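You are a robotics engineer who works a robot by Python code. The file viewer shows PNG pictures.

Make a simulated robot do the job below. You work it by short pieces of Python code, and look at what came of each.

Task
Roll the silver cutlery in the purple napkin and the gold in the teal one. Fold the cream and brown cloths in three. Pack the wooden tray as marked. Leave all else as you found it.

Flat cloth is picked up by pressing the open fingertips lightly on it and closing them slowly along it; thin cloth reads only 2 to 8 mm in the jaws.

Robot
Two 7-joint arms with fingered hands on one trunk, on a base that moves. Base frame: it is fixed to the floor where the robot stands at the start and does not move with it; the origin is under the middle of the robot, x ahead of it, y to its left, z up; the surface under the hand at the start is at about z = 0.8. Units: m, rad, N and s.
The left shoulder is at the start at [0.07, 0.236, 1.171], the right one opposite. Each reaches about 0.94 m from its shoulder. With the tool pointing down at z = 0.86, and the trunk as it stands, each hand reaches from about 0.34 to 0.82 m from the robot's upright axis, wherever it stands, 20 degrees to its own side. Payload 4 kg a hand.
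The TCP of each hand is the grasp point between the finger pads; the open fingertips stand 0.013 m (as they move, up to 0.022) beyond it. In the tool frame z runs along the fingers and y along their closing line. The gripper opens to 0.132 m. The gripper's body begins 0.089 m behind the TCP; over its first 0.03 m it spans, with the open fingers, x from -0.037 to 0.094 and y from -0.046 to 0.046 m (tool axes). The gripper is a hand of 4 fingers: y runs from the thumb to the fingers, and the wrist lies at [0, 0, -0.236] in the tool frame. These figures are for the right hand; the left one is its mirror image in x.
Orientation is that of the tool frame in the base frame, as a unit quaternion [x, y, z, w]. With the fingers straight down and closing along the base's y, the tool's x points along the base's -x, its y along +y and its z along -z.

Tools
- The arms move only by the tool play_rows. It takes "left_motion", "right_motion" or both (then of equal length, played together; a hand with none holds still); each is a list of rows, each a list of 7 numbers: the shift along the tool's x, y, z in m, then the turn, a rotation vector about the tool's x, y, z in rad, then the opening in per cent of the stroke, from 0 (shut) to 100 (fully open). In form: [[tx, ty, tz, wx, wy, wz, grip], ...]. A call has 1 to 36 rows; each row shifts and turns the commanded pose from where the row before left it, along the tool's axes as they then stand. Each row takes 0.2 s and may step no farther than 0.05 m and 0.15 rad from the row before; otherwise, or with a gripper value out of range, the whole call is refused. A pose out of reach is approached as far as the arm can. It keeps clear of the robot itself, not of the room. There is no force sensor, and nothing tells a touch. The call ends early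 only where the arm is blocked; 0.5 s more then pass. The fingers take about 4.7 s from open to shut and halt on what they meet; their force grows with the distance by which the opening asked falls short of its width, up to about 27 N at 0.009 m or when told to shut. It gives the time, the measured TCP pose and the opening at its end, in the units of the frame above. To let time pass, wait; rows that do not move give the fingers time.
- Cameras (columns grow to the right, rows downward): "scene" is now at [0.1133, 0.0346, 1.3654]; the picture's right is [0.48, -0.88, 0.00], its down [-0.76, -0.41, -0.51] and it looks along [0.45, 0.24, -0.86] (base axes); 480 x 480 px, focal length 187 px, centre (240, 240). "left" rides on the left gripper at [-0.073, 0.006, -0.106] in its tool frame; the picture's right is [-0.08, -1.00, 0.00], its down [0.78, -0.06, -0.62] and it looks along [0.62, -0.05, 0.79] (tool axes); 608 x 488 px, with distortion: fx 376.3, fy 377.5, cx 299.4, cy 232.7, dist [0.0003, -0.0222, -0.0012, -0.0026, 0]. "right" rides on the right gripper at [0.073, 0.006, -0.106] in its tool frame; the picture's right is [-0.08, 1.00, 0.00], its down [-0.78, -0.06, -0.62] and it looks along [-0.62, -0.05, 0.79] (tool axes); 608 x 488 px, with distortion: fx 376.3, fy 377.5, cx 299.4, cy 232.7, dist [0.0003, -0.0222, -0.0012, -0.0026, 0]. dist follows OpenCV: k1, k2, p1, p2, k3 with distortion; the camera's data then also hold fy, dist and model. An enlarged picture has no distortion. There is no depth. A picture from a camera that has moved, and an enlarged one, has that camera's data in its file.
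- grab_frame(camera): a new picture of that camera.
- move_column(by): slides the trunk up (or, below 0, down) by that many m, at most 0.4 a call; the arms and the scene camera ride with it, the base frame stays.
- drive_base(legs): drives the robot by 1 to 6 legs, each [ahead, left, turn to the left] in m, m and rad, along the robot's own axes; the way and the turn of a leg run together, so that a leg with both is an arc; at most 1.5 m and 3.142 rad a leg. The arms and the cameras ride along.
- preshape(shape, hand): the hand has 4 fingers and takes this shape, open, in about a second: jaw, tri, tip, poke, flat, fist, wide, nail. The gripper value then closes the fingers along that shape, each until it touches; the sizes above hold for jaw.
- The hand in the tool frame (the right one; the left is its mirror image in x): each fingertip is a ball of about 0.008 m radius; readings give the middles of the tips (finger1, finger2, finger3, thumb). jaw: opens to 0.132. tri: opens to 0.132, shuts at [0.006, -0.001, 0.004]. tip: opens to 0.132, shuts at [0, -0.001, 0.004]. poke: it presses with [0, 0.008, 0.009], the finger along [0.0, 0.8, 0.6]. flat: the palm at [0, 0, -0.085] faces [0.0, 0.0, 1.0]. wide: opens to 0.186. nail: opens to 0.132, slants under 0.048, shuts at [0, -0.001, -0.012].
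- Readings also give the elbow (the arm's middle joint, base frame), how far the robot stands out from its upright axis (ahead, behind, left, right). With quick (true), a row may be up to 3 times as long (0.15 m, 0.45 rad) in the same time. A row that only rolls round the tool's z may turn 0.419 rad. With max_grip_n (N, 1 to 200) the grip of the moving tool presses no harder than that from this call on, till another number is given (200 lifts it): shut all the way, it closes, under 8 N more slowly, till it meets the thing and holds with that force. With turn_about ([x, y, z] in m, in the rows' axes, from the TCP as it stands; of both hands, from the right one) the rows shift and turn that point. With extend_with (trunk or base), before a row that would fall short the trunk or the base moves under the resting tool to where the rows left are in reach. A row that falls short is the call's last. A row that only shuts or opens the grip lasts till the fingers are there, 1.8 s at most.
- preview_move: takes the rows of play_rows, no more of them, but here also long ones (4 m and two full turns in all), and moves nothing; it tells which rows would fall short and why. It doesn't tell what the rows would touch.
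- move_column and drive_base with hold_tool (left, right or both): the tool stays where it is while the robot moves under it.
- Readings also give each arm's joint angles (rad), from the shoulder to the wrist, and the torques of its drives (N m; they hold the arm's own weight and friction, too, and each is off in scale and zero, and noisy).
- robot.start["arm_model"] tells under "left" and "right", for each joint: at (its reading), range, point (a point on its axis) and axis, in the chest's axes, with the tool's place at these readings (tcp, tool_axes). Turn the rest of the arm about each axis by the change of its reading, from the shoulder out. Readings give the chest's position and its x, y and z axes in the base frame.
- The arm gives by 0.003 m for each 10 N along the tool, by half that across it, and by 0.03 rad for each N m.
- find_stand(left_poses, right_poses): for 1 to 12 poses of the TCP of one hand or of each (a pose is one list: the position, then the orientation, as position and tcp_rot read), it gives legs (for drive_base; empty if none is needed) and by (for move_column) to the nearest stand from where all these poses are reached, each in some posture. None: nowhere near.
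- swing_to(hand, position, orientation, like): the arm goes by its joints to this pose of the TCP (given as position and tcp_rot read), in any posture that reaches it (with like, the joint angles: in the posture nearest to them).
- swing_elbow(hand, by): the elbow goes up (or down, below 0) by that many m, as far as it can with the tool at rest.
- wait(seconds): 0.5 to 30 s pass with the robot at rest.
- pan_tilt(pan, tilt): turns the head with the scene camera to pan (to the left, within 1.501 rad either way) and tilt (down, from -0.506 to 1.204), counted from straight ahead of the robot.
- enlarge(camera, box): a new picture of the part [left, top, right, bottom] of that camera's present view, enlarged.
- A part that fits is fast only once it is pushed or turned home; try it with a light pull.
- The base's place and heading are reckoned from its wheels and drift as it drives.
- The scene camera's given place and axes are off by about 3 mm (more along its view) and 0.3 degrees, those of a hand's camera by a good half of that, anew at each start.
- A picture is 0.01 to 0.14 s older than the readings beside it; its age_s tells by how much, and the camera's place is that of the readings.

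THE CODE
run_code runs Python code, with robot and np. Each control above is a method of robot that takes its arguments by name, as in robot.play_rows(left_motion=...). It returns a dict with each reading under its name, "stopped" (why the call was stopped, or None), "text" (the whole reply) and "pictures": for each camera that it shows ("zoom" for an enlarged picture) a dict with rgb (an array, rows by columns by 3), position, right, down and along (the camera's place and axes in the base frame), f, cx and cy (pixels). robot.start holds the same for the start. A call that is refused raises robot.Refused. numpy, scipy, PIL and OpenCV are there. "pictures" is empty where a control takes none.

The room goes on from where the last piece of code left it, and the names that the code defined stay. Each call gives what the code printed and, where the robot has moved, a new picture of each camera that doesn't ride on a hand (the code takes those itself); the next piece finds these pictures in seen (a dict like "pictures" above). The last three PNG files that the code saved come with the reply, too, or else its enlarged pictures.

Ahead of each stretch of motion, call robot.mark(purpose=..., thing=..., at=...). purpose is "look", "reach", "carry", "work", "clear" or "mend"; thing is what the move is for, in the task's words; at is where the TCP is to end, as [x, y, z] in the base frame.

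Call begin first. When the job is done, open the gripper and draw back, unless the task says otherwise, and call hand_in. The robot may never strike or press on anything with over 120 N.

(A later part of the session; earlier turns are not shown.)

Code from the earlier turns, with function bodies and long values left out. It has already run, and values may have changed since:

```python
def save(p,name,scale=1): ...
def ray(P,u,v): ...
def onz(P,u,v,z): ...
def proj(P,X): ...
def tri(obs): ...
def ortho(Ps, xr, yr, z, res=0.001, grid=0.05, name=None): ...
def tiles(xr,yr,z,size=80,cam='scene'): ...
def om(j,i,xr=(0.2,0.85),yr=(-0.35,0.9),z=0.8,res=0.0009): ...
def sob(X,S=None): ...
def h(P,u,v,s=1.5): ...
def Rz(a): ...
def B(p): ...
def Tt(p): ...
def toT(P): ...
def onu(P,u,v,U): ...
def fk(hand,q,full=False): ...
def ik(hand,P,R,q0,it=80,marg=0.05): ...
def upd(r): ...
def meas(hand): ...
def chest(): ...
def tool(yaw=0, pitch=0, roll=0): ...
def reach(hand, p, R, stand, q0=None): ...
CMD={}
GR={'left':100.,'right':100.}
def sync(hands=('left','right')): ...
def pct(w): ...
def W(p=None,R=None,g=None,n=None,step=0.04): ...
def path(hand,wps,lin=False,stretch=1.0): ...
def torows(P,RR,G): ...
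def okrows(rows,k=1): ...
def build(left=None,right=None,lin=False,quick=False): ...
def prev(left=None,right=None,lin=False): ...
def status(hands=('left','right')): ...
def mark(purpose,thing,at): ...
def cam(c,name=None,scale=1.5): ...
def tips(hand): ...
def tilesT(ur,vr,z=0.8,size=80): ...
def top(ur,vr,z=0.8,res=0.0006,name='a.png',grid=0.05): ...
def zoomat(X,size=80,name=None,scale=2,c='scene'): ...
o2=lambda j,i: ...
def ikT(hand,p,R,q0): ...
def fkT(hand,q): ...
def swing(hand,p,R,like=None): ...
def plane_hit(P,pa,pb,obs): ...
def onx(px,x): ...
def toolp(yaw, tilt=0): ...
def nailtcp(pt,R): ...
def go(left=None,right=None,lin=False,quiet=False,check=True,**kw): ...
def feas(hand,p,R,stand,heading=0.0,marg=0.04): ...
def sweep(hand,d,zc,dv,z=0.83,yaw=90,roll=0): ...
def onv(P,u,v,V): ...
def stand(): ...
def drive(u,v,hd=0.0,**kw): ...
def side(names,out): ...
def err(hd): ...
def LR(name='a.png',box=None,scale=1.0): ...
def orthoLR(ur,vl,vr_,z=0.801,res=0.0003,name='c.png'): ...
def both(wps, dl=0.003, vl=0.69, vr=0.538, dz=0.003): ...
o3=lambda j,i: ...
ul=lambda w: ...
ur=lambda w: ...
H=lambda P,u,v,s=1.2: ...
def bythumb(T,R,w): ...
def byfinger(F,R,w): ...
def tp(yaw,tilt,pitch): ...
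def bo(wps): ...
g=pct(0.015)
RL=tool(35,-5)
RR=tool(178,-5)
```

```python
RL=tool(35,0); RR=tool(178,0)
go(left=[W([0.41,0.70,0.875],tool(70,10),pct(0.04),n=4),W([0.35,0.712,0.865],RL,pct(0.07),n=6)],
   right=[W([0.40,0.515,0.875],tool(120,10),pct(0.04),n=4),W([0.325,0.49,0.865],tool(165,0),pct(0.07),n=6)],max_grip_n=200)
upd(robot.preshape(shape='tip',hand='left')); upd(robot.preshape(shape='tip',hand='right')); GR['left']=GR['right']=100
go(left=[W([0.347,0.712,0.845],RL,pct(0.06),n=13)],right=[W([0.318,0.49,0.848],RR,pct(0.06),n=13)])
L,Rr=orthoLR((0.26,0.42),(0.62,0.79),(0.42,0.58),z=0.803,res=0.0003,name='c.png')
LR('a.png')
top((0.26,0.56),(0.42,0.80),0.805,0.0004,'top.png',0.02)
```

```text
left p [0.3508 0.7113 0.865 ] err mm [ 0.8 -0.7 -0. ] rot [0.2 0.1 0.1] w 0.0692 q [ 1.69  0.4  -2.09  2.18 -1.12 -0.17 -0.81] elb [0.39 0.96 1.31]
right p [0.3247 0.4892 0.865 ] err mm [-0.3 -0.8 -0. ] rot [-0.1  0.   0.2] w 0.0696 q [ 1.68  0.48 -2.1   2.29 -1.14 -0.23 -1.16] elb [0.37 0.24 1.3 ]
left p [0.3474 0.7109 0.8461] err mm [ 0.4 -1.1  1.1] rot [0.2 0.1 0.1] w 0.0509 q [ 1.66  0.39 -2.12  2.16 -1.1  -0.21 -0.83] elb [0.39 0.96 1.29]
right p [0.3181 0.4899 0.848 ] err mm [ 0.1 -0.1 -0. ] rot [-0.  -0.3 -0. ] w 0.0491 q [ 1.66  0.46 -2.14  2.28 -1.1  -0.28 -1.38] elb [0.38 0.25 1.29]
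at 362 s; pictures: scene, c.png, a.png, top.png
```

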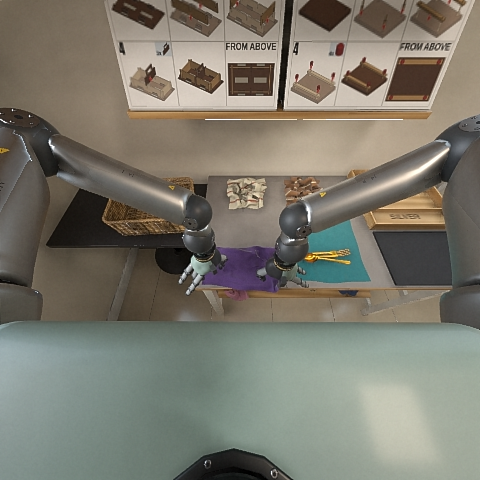

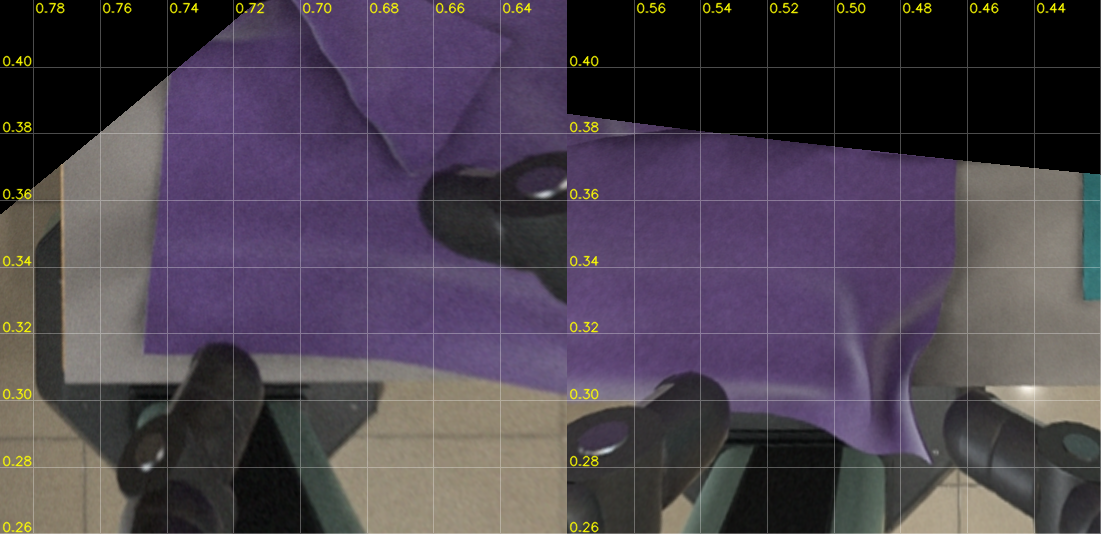

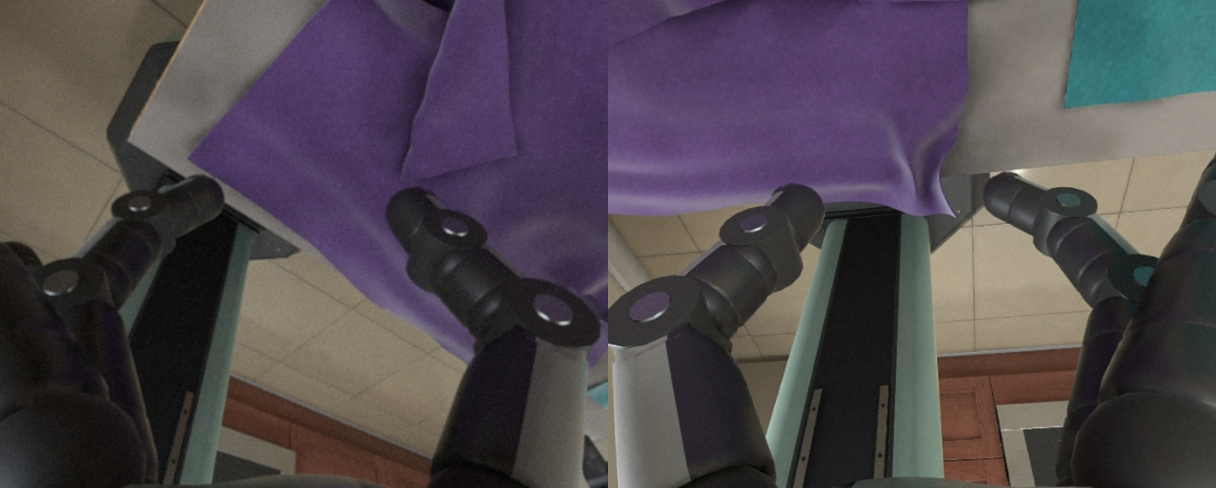

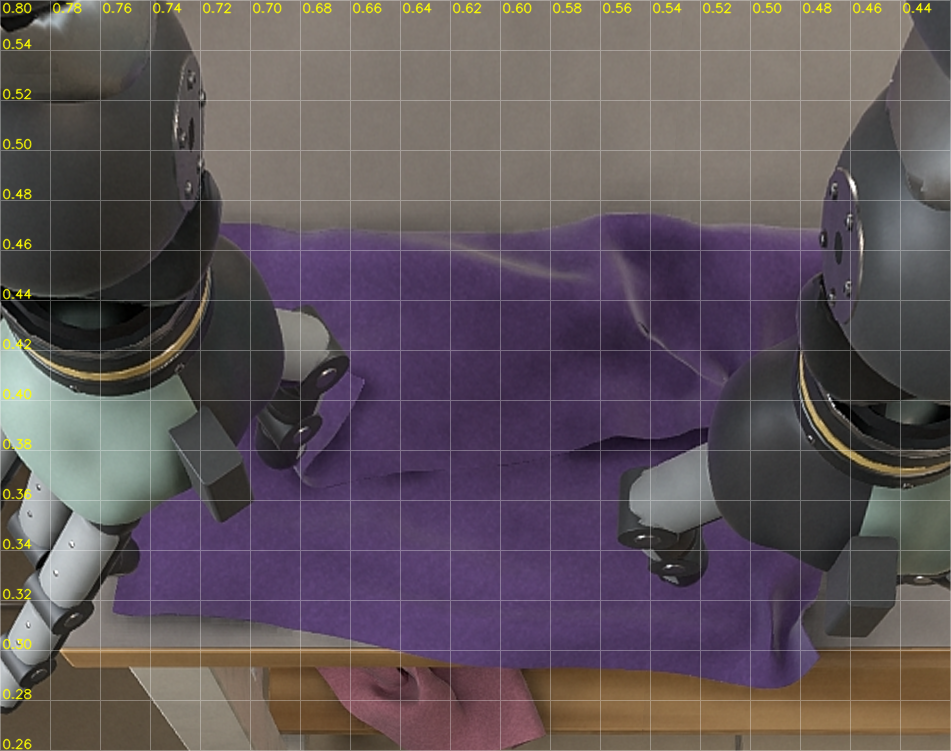

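```python
RL=tool(28,0); RR=tool(178,0)
pL=np.array([0.339,0.7065,0.8132]); pR=np.array([0.312,0.487,0.8145])
mark('work','purple napkin, pinch the near corners',pR)
go(left=[W(pL+[0,0,0.012],RL,pct(0.06),n=3),W(pL,RL,n=3)],right=[W(pR+[0,0,0.012],RR,pct(0.045),n=3),W(pR,RR,pct(0.04),n=3)])
print(tips('left').round(4),tips('right').round(4))
LR('a.png')
go(left=[W(pL+RL@[0,-0.006,0],RL,pct(0.035),n=7)],right=[W(g=0,n=8),W(n=1)])
print(tips('left').round(4),tips('right').round(4))
LR('b.png')
```

```text
left p [0.3399 0.705  0.8155] err mm [ 0.9 -1.5  2.3] rot [0.1 0.  0.3] w 0.0602 q [ 1.59  0.35 -2.15  2.11 -1.06 -0.27 -0.96] elb [0.39 0.94 1.27]
right p [0.3122 0.4864 0.8143] err mm [ 0.2 -0.6 -0.2] rot [-0.  -0.3  0.1] w 0.039 q [ 1.57  0.46 -2.18  2.22 -1.06 -0.36 -1.44] elb [0.38 0.25 1.26]
[[0.3112 0.8063 0.8273]
 [0.3215 0.7385 0.8108]
 [0.2732 0.7797 0.8236]
 [0.3586 0.6701 0.8128]] [[0.3321 0.3854 0.8242]
 [0.3116 0.4587 0.8095]
 [0.2851 0.3861 0.8262]
 [0.3135 0.5169 0.8107]]
left p [0.3428 0.6991 0.8154] err mm [ 1.  -2.1  2.2] rot [-0.2 -0.  -0.1] w 0.0258 q [ 1.59  0.34 -2.15  2.1  -1.05 -0.26 -0.97] elb [0.39 0.94 1.27]
right p [0.3125 0.4863 0.8145] err mm [ 0.5 -0.7 -0. ] rot [-0.  -0.3 -0. ] w 0.0046 q [ 1.57  0.46 -2.18  2.22 -1.06 -0.36 -1.44] elb [0.38 0.25 1.26]
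[[0.3179 0.7951 0.8222]
 [0.3336 0.7162 0.8098]
 [0.2772 0.7728 0.8226]
 [0.3528 0.6798 0.8119]] [[0.3328 0.3971 0.8156]
 [0.3126 0.4835 0.8132]
 [0.2857 0.3982 0.8157]
 [0.3123 0.4944 0.8125]]
at 369 s; pictures: scene, a.png, b.png
```

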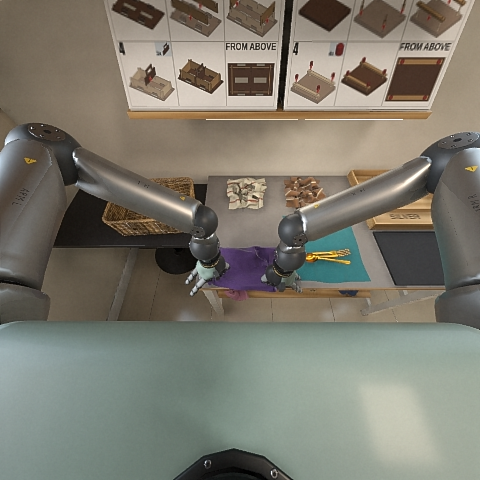

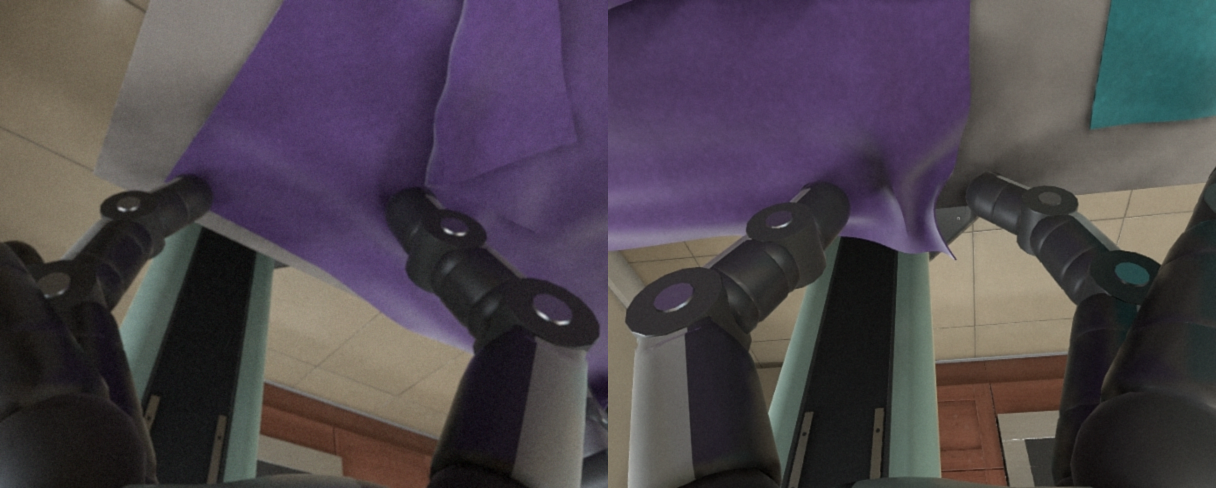

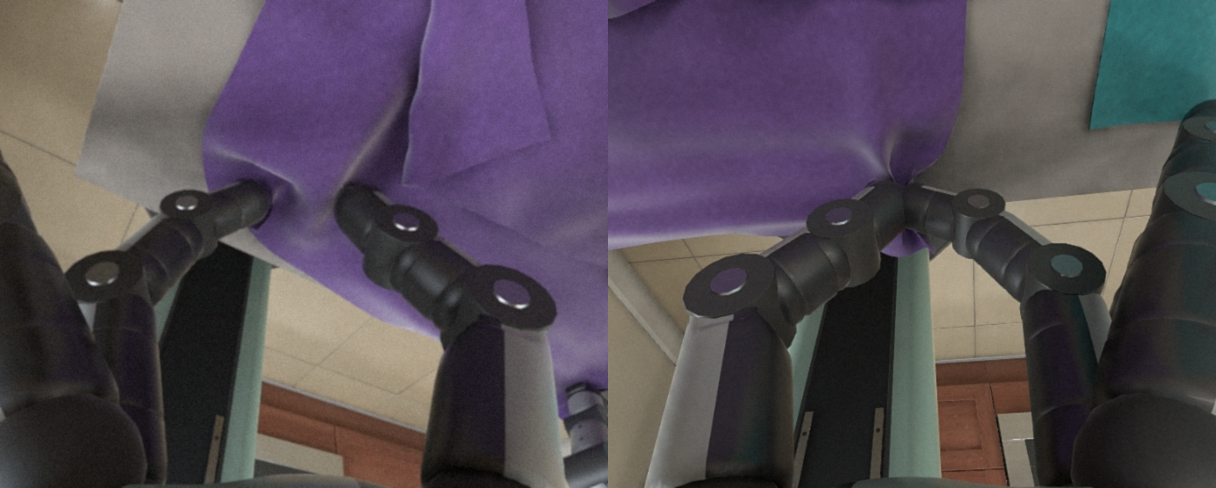

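```python
p0=CMD['left'][0]
go(left=[W(p0+RL@[0,-0.002,0],RL,0,n=6),W(n=2)])
LR('a.png')
pL=CMD['left'][0]; pR=CMD['right'][0]
go(left=[W(pL+[0.004,0,0.025],RL,n=3)],right=[W(pR+[0.004,0,0.025],RR,n=3)])
print(tips('left').round(4),tips('right').round(4))
LR('b.png')
```

```text
left p [0.3435 0.6982 0.8142] err mm [ 0.7 -1.3  1. ] rot [-0.   0.1 -0.2] w 0.0122 q [ 1.58  0.34 -2.14  2.09 -1.06 -0.26 -0.97] elb [0.39 0.94 1.27]
left p [0.3471 0.6974 0.8387] err mm [ 0.4 -2.   0.5] rot [-0.   0.1 -0.2] w 0.0121 q [ 1.64  0.34 -2.12  2.13 -1.08 -0.21 -0.94] elb [0.39 0.94 1.29]
right p [0.3158 0.4858 0.8396] err mm [-0.2 -1.2  0.1] rot [-0.  -0.3 -0. ] w 0.0 q [ 1.63  0.47 -2.15  2.27 -1.1  -0.31 -1.4 ] elb [0.38 0.24 1.28]
[[0.3314 0.7767 0.8348]
 [0.3449 0.7008 0.839 ]
 [0.2907 0.7563 0.8351]
 [0.3524 0.687  0.8361]] [[0.3352 0.3837 0.8513]
 [0.3147 0.4797 0.834 ]
 [0.2893 0.3855 0.8506]
 [0.3165 0.4948 0.8361]]
at 373 s; pictures: scene, a.png, b.png
```

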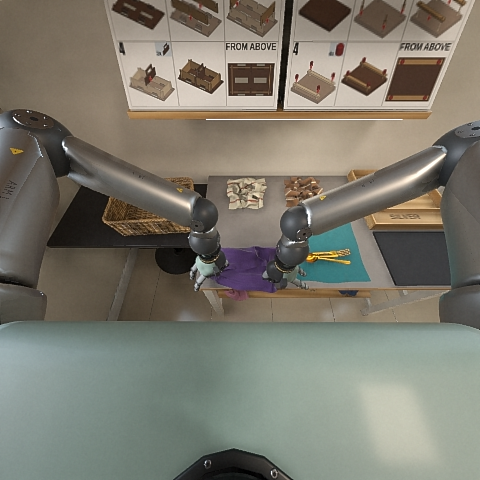

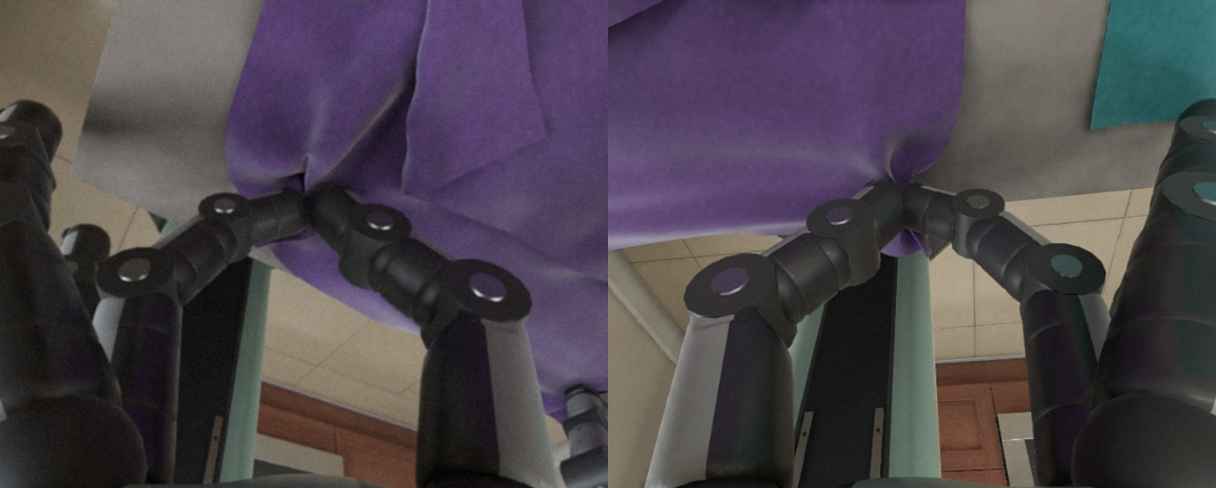

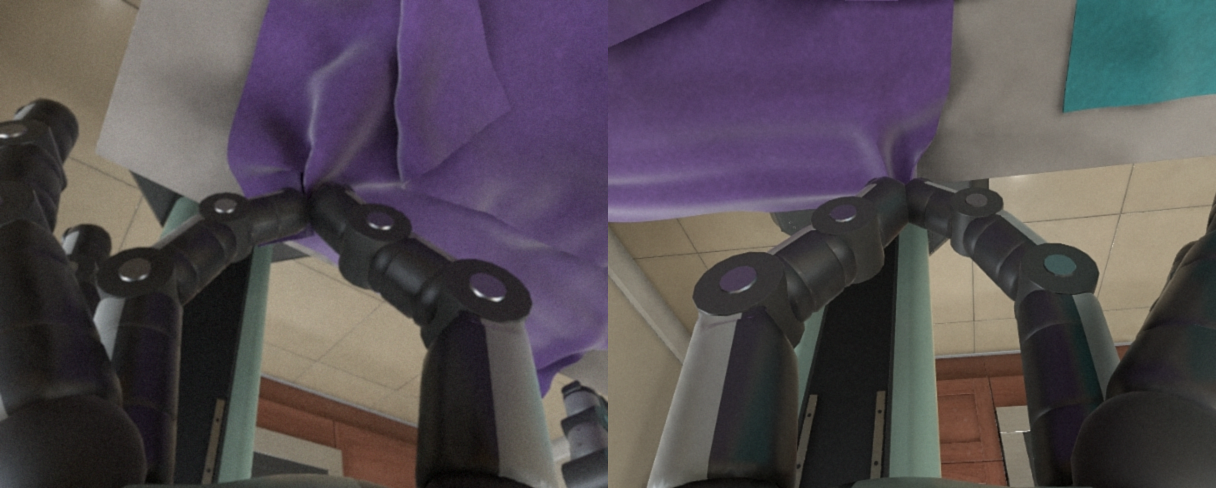

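```python
Z=LR('a.png',box=[200,90,420,270],scale=1.0)
zoomat([0.31,0.49,0.805],36,'z.png',1.6)
L=cam('left','l.png',1.5)
```

```text
at 374 s; pictures: a.png, z.png, l.png
```

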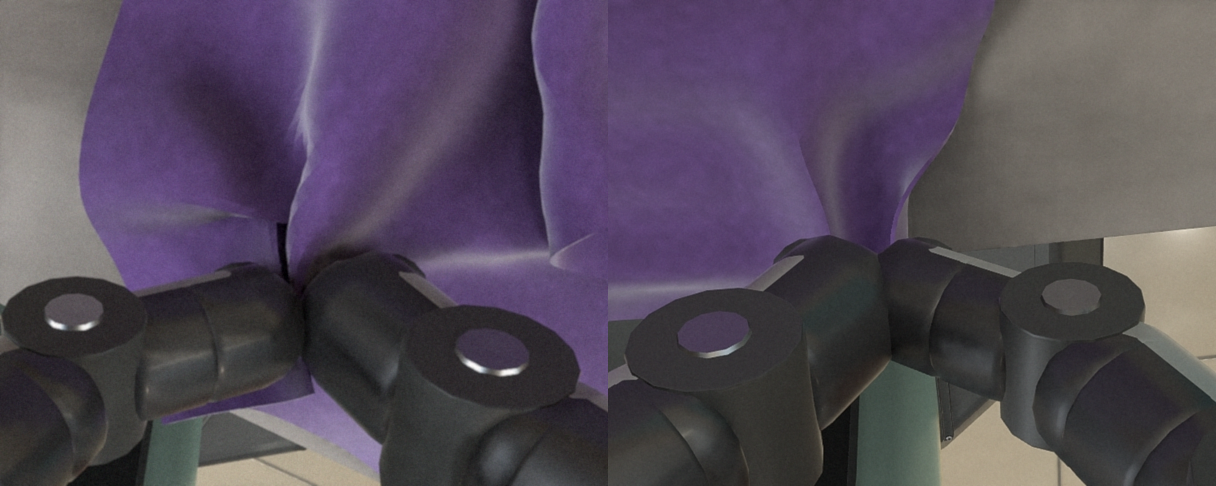

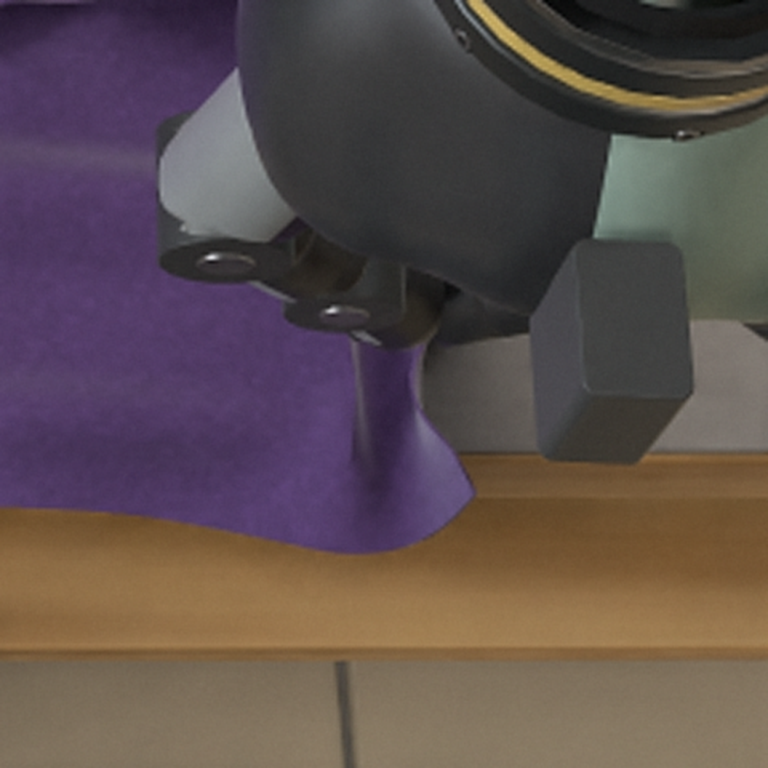

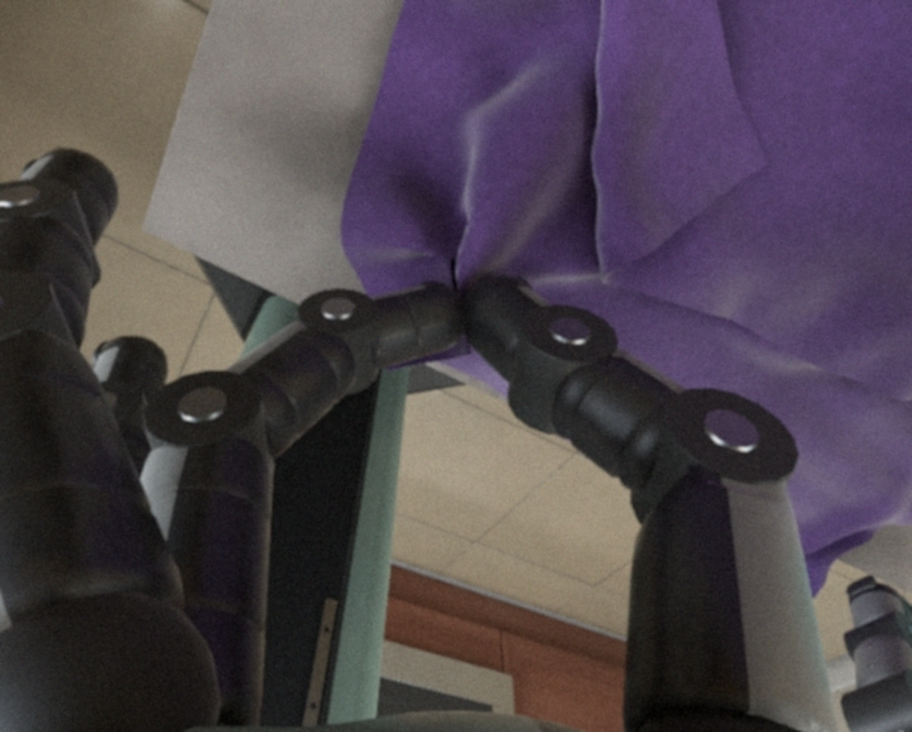

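```python
R=toolp(143,-30); w=0.045
Fs=[[0.268,0.452,0.815],[0.272,0.458,0.787],[0.289,0.483,0.787],[0.293,0.487,0.806],[0.303,0.495,0.8135]]
wp=[W(byfinger(Fs[0],R,w)+[0,0,0.01],R,pct(w),n=9)]+[W(byfinger(F,R,w),R,pct(w),n=3) for F in Fs[1:]]
mark('mend','purple napkin, near right corner',wp[-1]['p'])
for x in wp: print(x['p'].round(3), (x['p']+R@[0,-(w/2+0.009),0.003]).round(3), (x['p']+R@[0.023,0.102,-0.011]).round(3),(x['p']+R@[-0.023,0.102,-0.011]).round(3))
go(right=wp[:3])
Pa=cam('right','r1.png',1.0); zoomat([0.31,0.49,0.805],45,'z1.png',1.02)
go(right=wp[3:])
Pb=cam('right','r2.png',1.0); zoomat([0.31,0.49,0.805],45,'z2.png',1.02)
side(['r1.png','r2.png'],'a.png'); side(['z1.png','z2.png'],'b.png')
print(tips('right').round(4))
```

```text
[0.282 0.471 0.845] [0.3   0.494 0.858] [0.244 0.382 0.803] [0.208 0.41  0.803]
[0.286 0.477 0.807] [0.304 0.5   0.82 ] [0.248 0.388 0.765] [0.212 0.416 0.765]
[0.303 0.502 0.807] [0.321 0.525 0.82 ] [0.265 0.413 0.765] [0.229 0.441 0.765]
[0.307 0.506 0.826] [0.325 0.529 0.839] [0.269 0.417 0.784] [0.233 0.445 0.784]
[0.317 0.514 0.833] [0.335 0.537 0.846] [0.279 0.425 0.792] [0.243 0.453 0.792]
right p [0.3039 0.5014 0.8068] err mm [ 0.5 -0.7  0.2] rot [ 0.1 -0.1  0.1] w 0.0444 q [ 1.13  1.04 -2.1   2.37 -0.25 -0.77 -1.88] elb [0.23 0.09 1.18]
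right p [0.3172 0.513  0.833 ] err mm [-0.2 -1.1 -0.1] rot [-0.1 -0.2  0.2] w 0.0448 q [ 1.24  0.99 -2.08  2.41 -0.41 -0.77 -1.68] elb [0.25 0.1  1.2 ]
[[0.2796 0.4256 0.7917]
 [0.302  0.4936 0.8133]
 [0.2421 0.451  0.7919]
 [0.335  0.5362 0.845 ]]
at 380 s; pictures: scene, a.png, b.png
```

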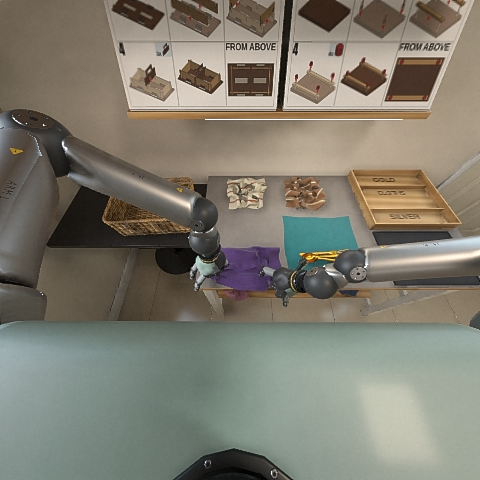

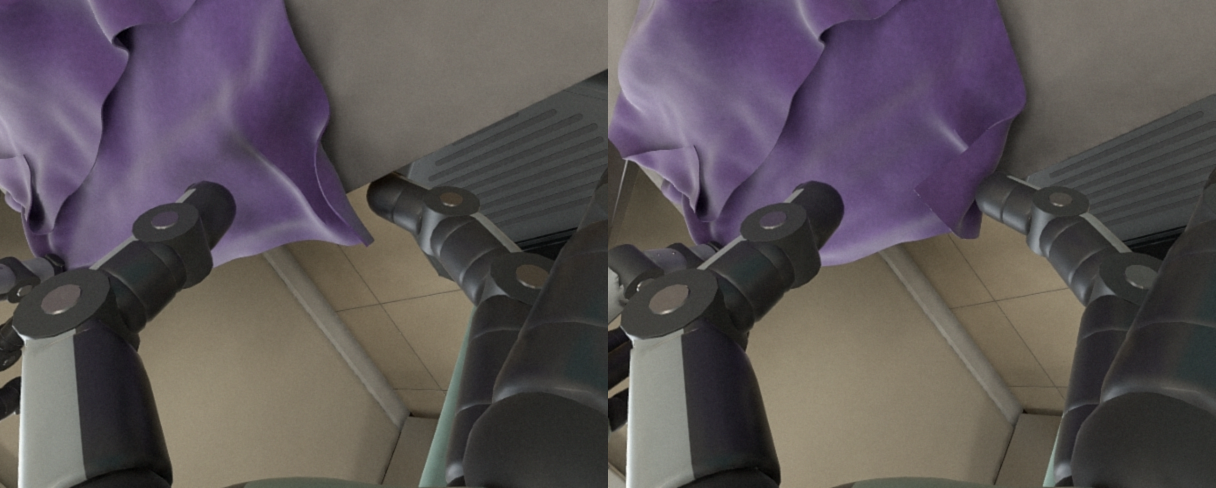

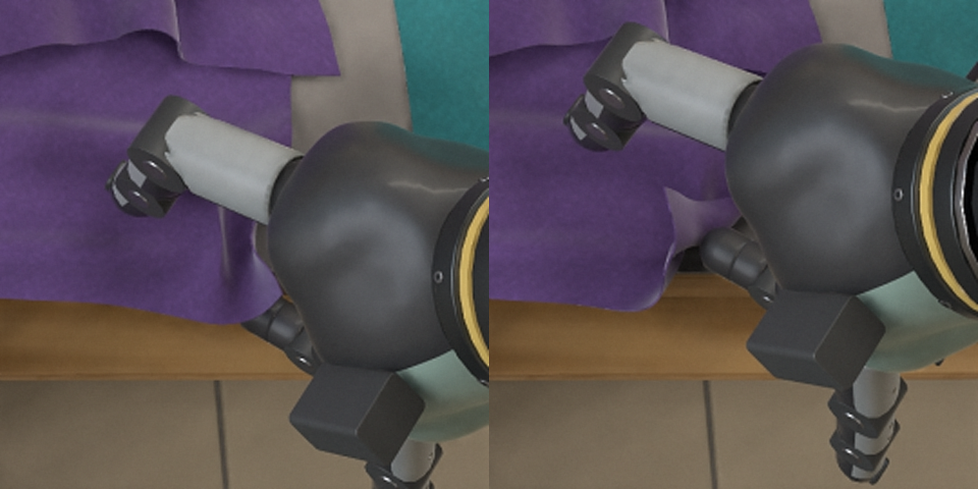

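```python
R=toolp(143,-10); F=np.array([0.304,0.496,0.8135])
go(right=[W(byfinger(F,R,0.04),R,pct(0.04),n=3),W(byfinger(F+[0.002,0.003,0],R,0.0),R,0,n=8),W(n=2)],lin=True)
Pa=cam('right','r1.png',1.0)
print(tips('right').round(4))
pR=CMD['right'][0]
go(right=[W(pR+[0.004,-0.003,0.025],toolp(150,-5),n=3)])
Pb=cam('right','r2.png',1.0); side(['r1.png','r2.png'],'a.png')
zoomat([0.38,0.60,0.82],110,'z.png',2)
```

```text
right p [0.3103 0.5033 0.819 ] err mm [ 0.1 -1.3 -0.8] rot [ 0.2 -0.1 -0.1] w 0.0 q [ 1.41  0.62 -2.04  2.31 -1.06 -0.58 -0.95] elb [0.35 0.2  1.22]
[[0.2661 0.4069 0.8119]
 [0.3082 0.4994 0.8108]
 [0.2297 0.4353 0.8126]
 [0.3172 0.5133 0.8163]]
right p [0.314  0.5006 0.8447] err mm [-0.3 -1.  -0.1] rot [-0.3 -0.  -0.1] w 0.0 q [ 1.52  0.55 -2.02  2.31 -1.17 -0.4  -0.94] elb [0.36 0.22 1.25]
at 385 s; pictures: scene, a.png, z.png
```

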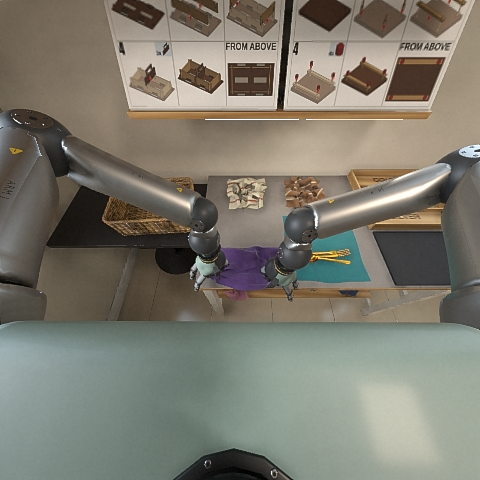

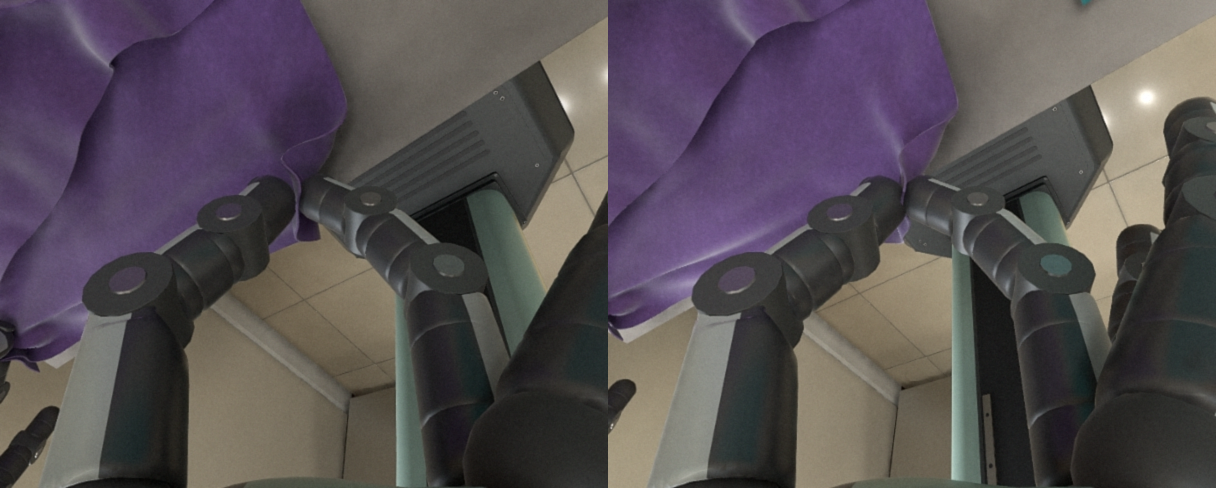

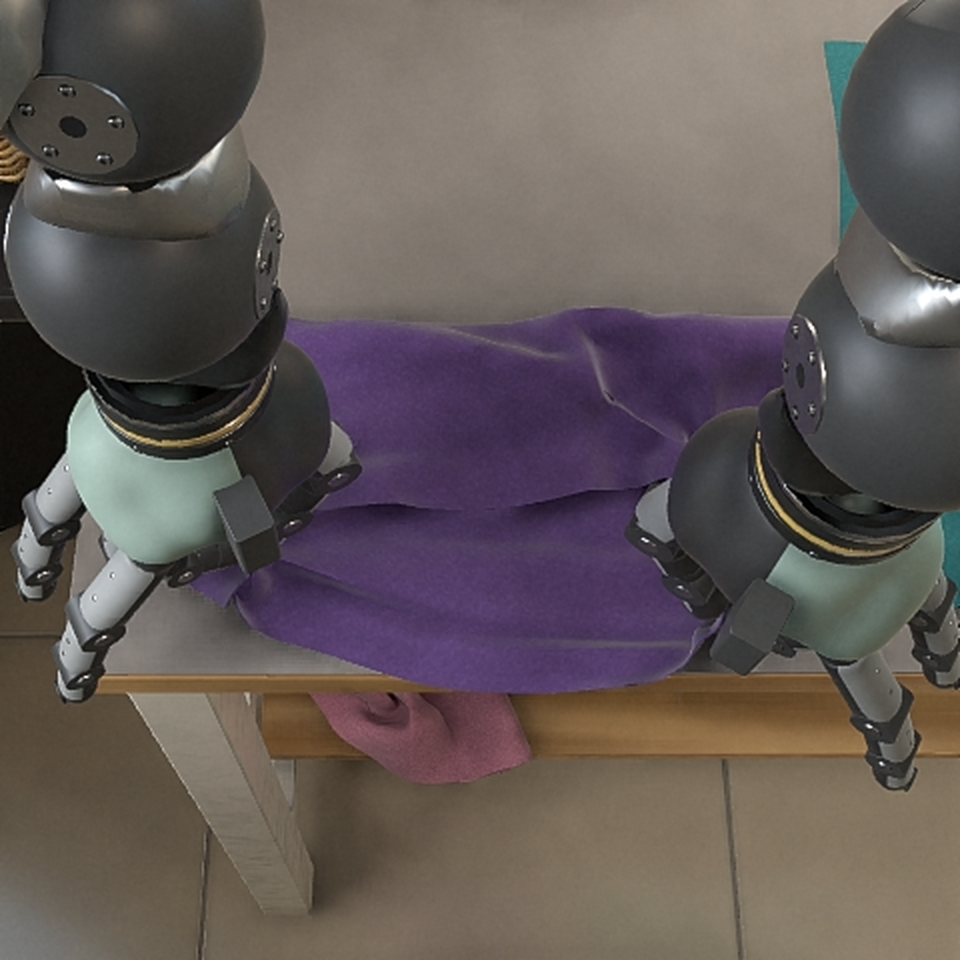

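```python
mark('work','purple napkin, wind the tail over the bundle',[0.49,0.478,0.83])
l=[W([0.372,0.703,0.862],tp(20,0,-6),n=3),W([0.41,0.707,0.876],tp(10,0,-12),n=3),W([0.45,0.709,0.868],tp(2,0,-18),n=3)]
r=[W([0.345,0.488,0.878],tp(160,0,-6),n=3),W([0.40,0.481,0.90],tp(170,0,-12),n=3),W([0.46,0.479,0.885],tp(178,0,-18),n=3)]
go(left=l,right=r)
LR('a.png')
zoomat([0.43,0.60,0.82],110,'z.png',2)
```

```text
left p [0.4498 0.7074 0.8691] err mm [-0.2 -1.6  1.1] rot [ 0.2 -0.3  0.2] w 0.011 q [ 1.72  0.26 -2.16  1.57 -1.11  0.44 -1.82] elb [0.4  0.91 1.32]
right p [0.4599 0.478  0.8851] err mm [-0.1 -1.   0.1] rot [-0.1 -0.5 -0.2] w 0.0 q [ 1.7   0.38 -2.08  1.58 -1.23  0.4  -1.94] elb [0.39 0.28 1.31]
at 388 s; pictures: scene, a.png, z.png
```

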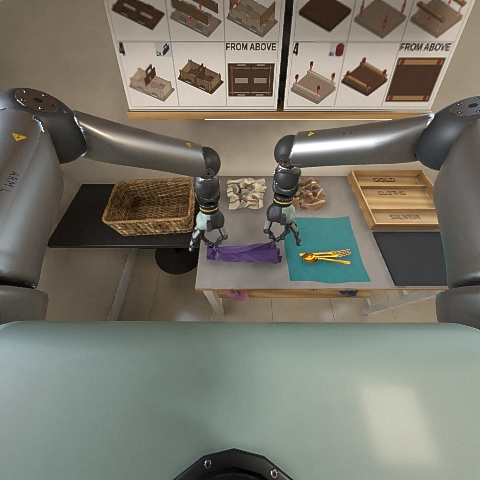

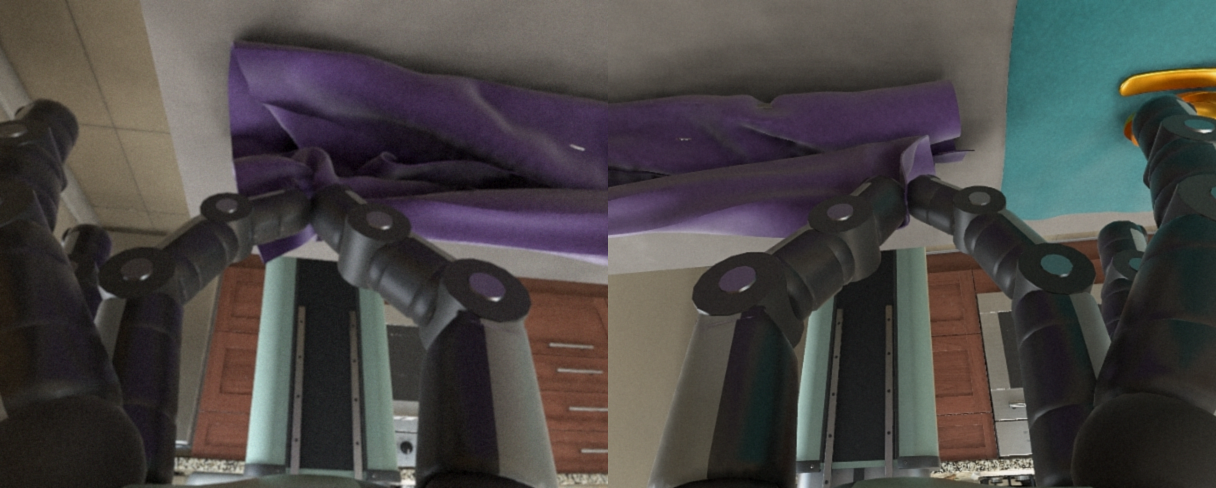

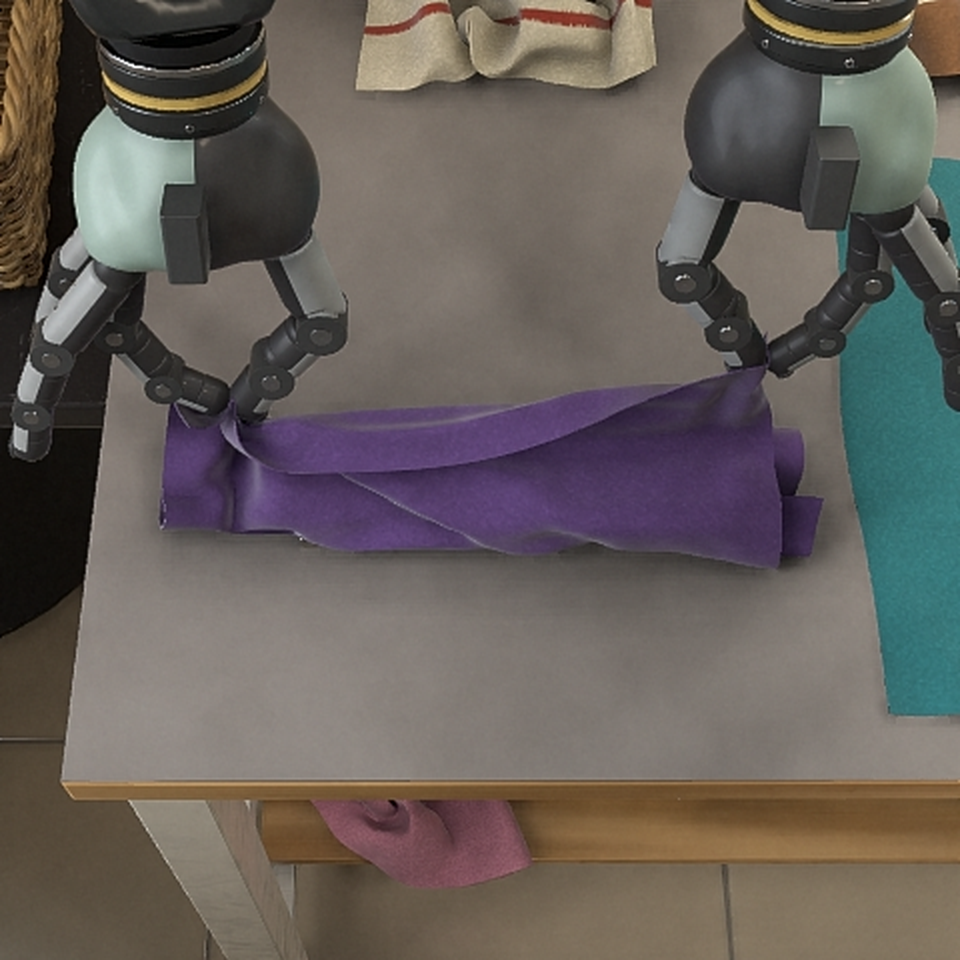

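```python
l=[W([0.478,0.711,0.848],tp(-3,0,-23),n=2),W([0.492,0.713,0.828],tp(-5,2,-26),n=3)]
r=[W([0.49,0.478,0.855],tp(182,0,-23),n=2),W([0.503,0.478,0.826],tp(184,2,-26),n=3)]
go(left=l,right=r)
LR('a.png')
zoomat([0.45,0.60,0.82],100,'z.png',2)
```

```text
left p [0.4929 0.7119 0.8288] err mm [ 0.9 -1.1  0.8] rot [ 0.2 -0.1  0.1] w 0.011 q [ 1.59  0.03 -2.32  1.06 -1.18  0.74 -2.23] elb [0.4  0.84 1.27]
right p [0.504  0.4773 0.8257] err mm [ 1.  -0.7 -0.3] rot [-0.1 -0.4 -0.1] w 0.0 q [ 1.57  0.08 -2.31  1.01 -1.24  0.71 -2.33] elb [0.4  0.37 1.26]
at 393 s; pictures: scene, a.png, z.png
```

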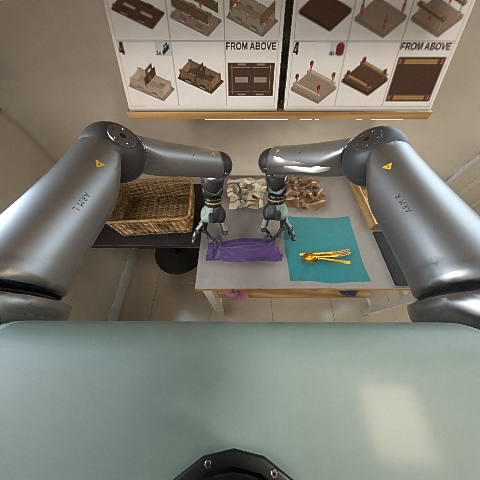

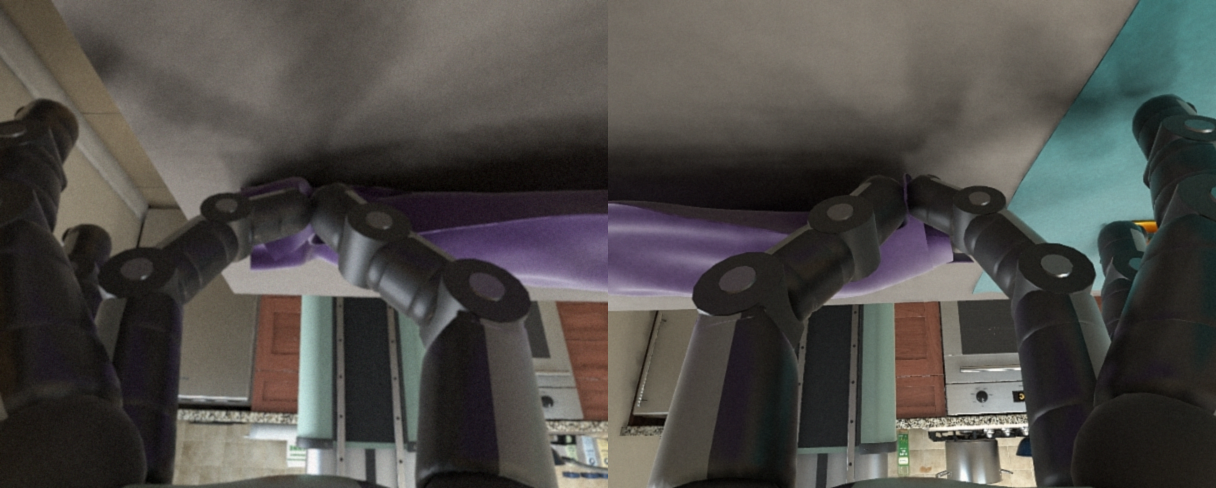

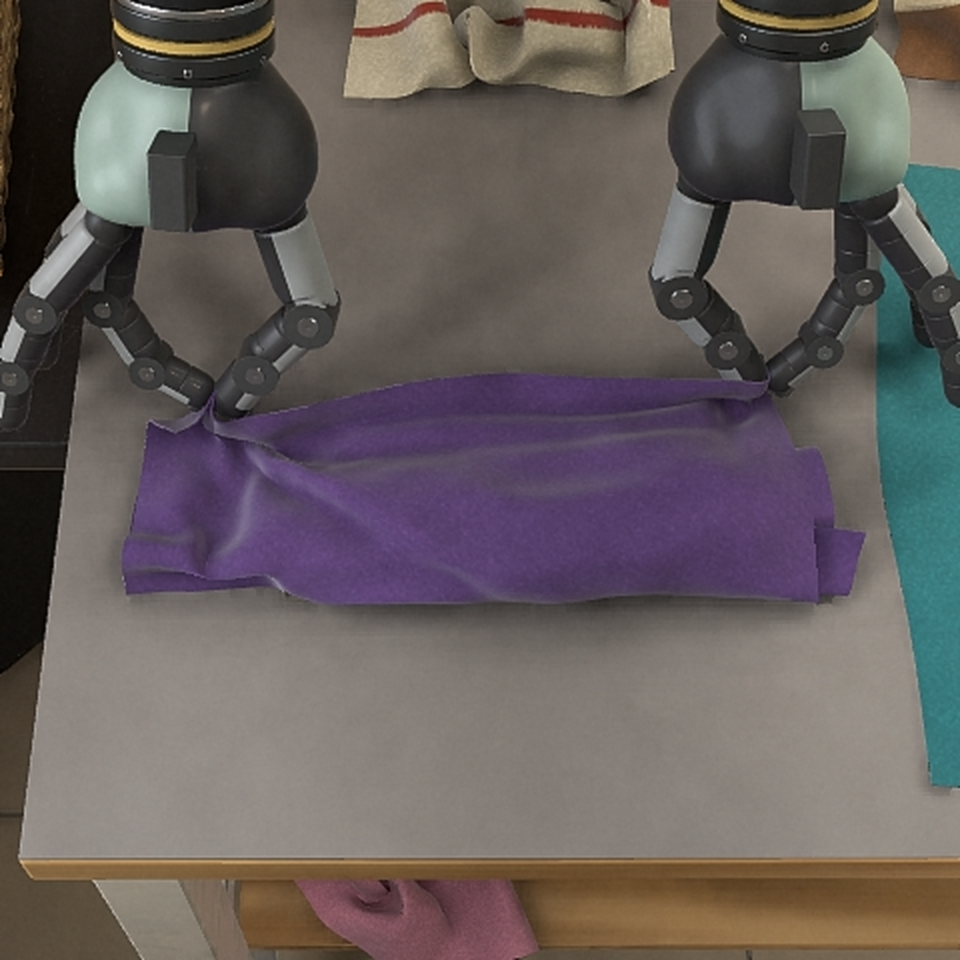

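```python
l=[W([0.515,0.714,0.827],tp(-5,2,-22),n=4)]
r=[W([0.527,0.477,0.824],tp(184,2,-22),n=4)]
go(left=l,right=r)
LR('a.png')
top((0.34,0.58),(0.42,0.80),0.81,0.0004,'top.png',0.02)
```

```text
left p [0.5151 0.713  0.8284] err mm [ 0.1 -1.   1.4] rot [ 0.2 -0.1  0.2] w 0.011 q [ 1.6   0.03 -2.32  1.05 -1.15  0.68 -2.22] elb [0.4  0.84 1.27]
right p [0.5278 0.4759 0.8241] err mm [ 0.8 -1.1  0.1] rot [-0.   0.1 -0. ] w 0.0 q [ 1.57  0.07 -2.32  0.97 -1.21  0.69 -2.34] elb [0.4  0.38 1.26]
at 396 s; pictures: scene, a.png, top.png
```

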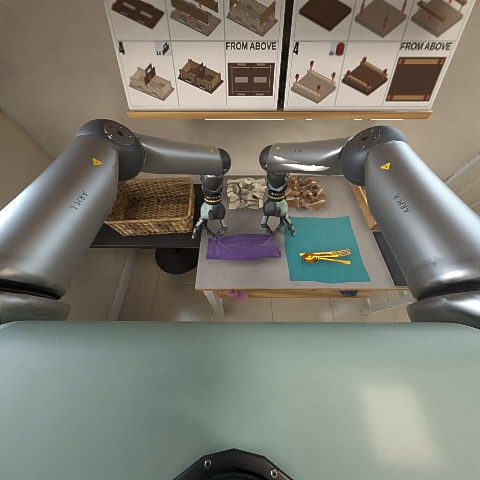

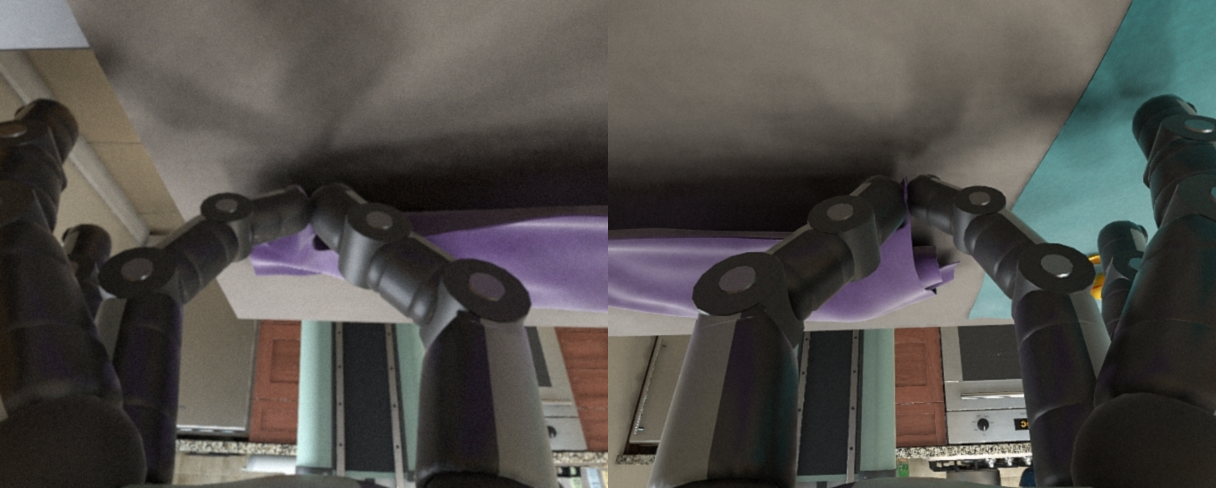

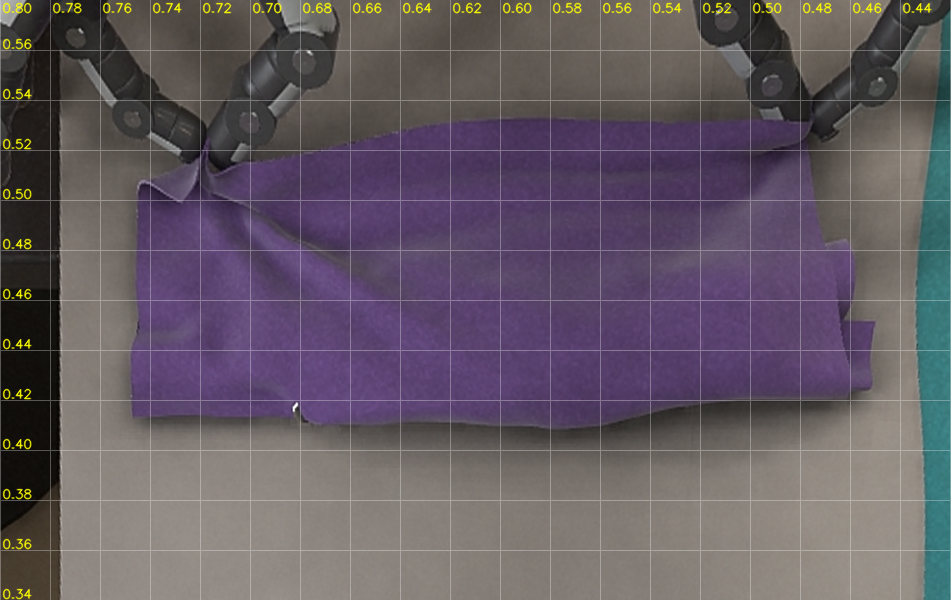

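```python
l=[W([0.495,0.713,0.875],tp(-2,0,-18),n=3),W([0.468,0.712,0.912],tp(0,0,-12),n=3),W([0.462,0.712,0.932],tp(0,0,-10),n=3)]
r=[W([0.50,0.477,0.885],tp(182,0,-18),n=3),W([0.462,0.477,0.926],tp(180,0,-12),n=3),W([0.455,0.477,0.944],tp(180,0,-10),n=3)]
go(left=l,right=r)
LR('a.png')
zoomat([0.45,0.60,0.85],100,'z.png',2)
```

```text
left p [0.4622 0.7109 0.9332] err mm [ 0.2 -1.1  1.2] rot [0.1 0.2 0.2] w 0.0102 q [ 1.83  0.36 -2.05  1.74 -1.19  0.35 -1.79] elb [0.38 0.94 1.35]
right p [0.4549 0.4759 0.9436] err mm [-0.1 -1.1 -0.4] rot [ 0.1  0.1 -0.1] w 0.0 q [ 1.83  0.48 -2.02  1.81 -1.25  0.32 -1.85] elb [0.37 0.24 1.35]
at 401 s; pictures: scene, a.png, z.png
```

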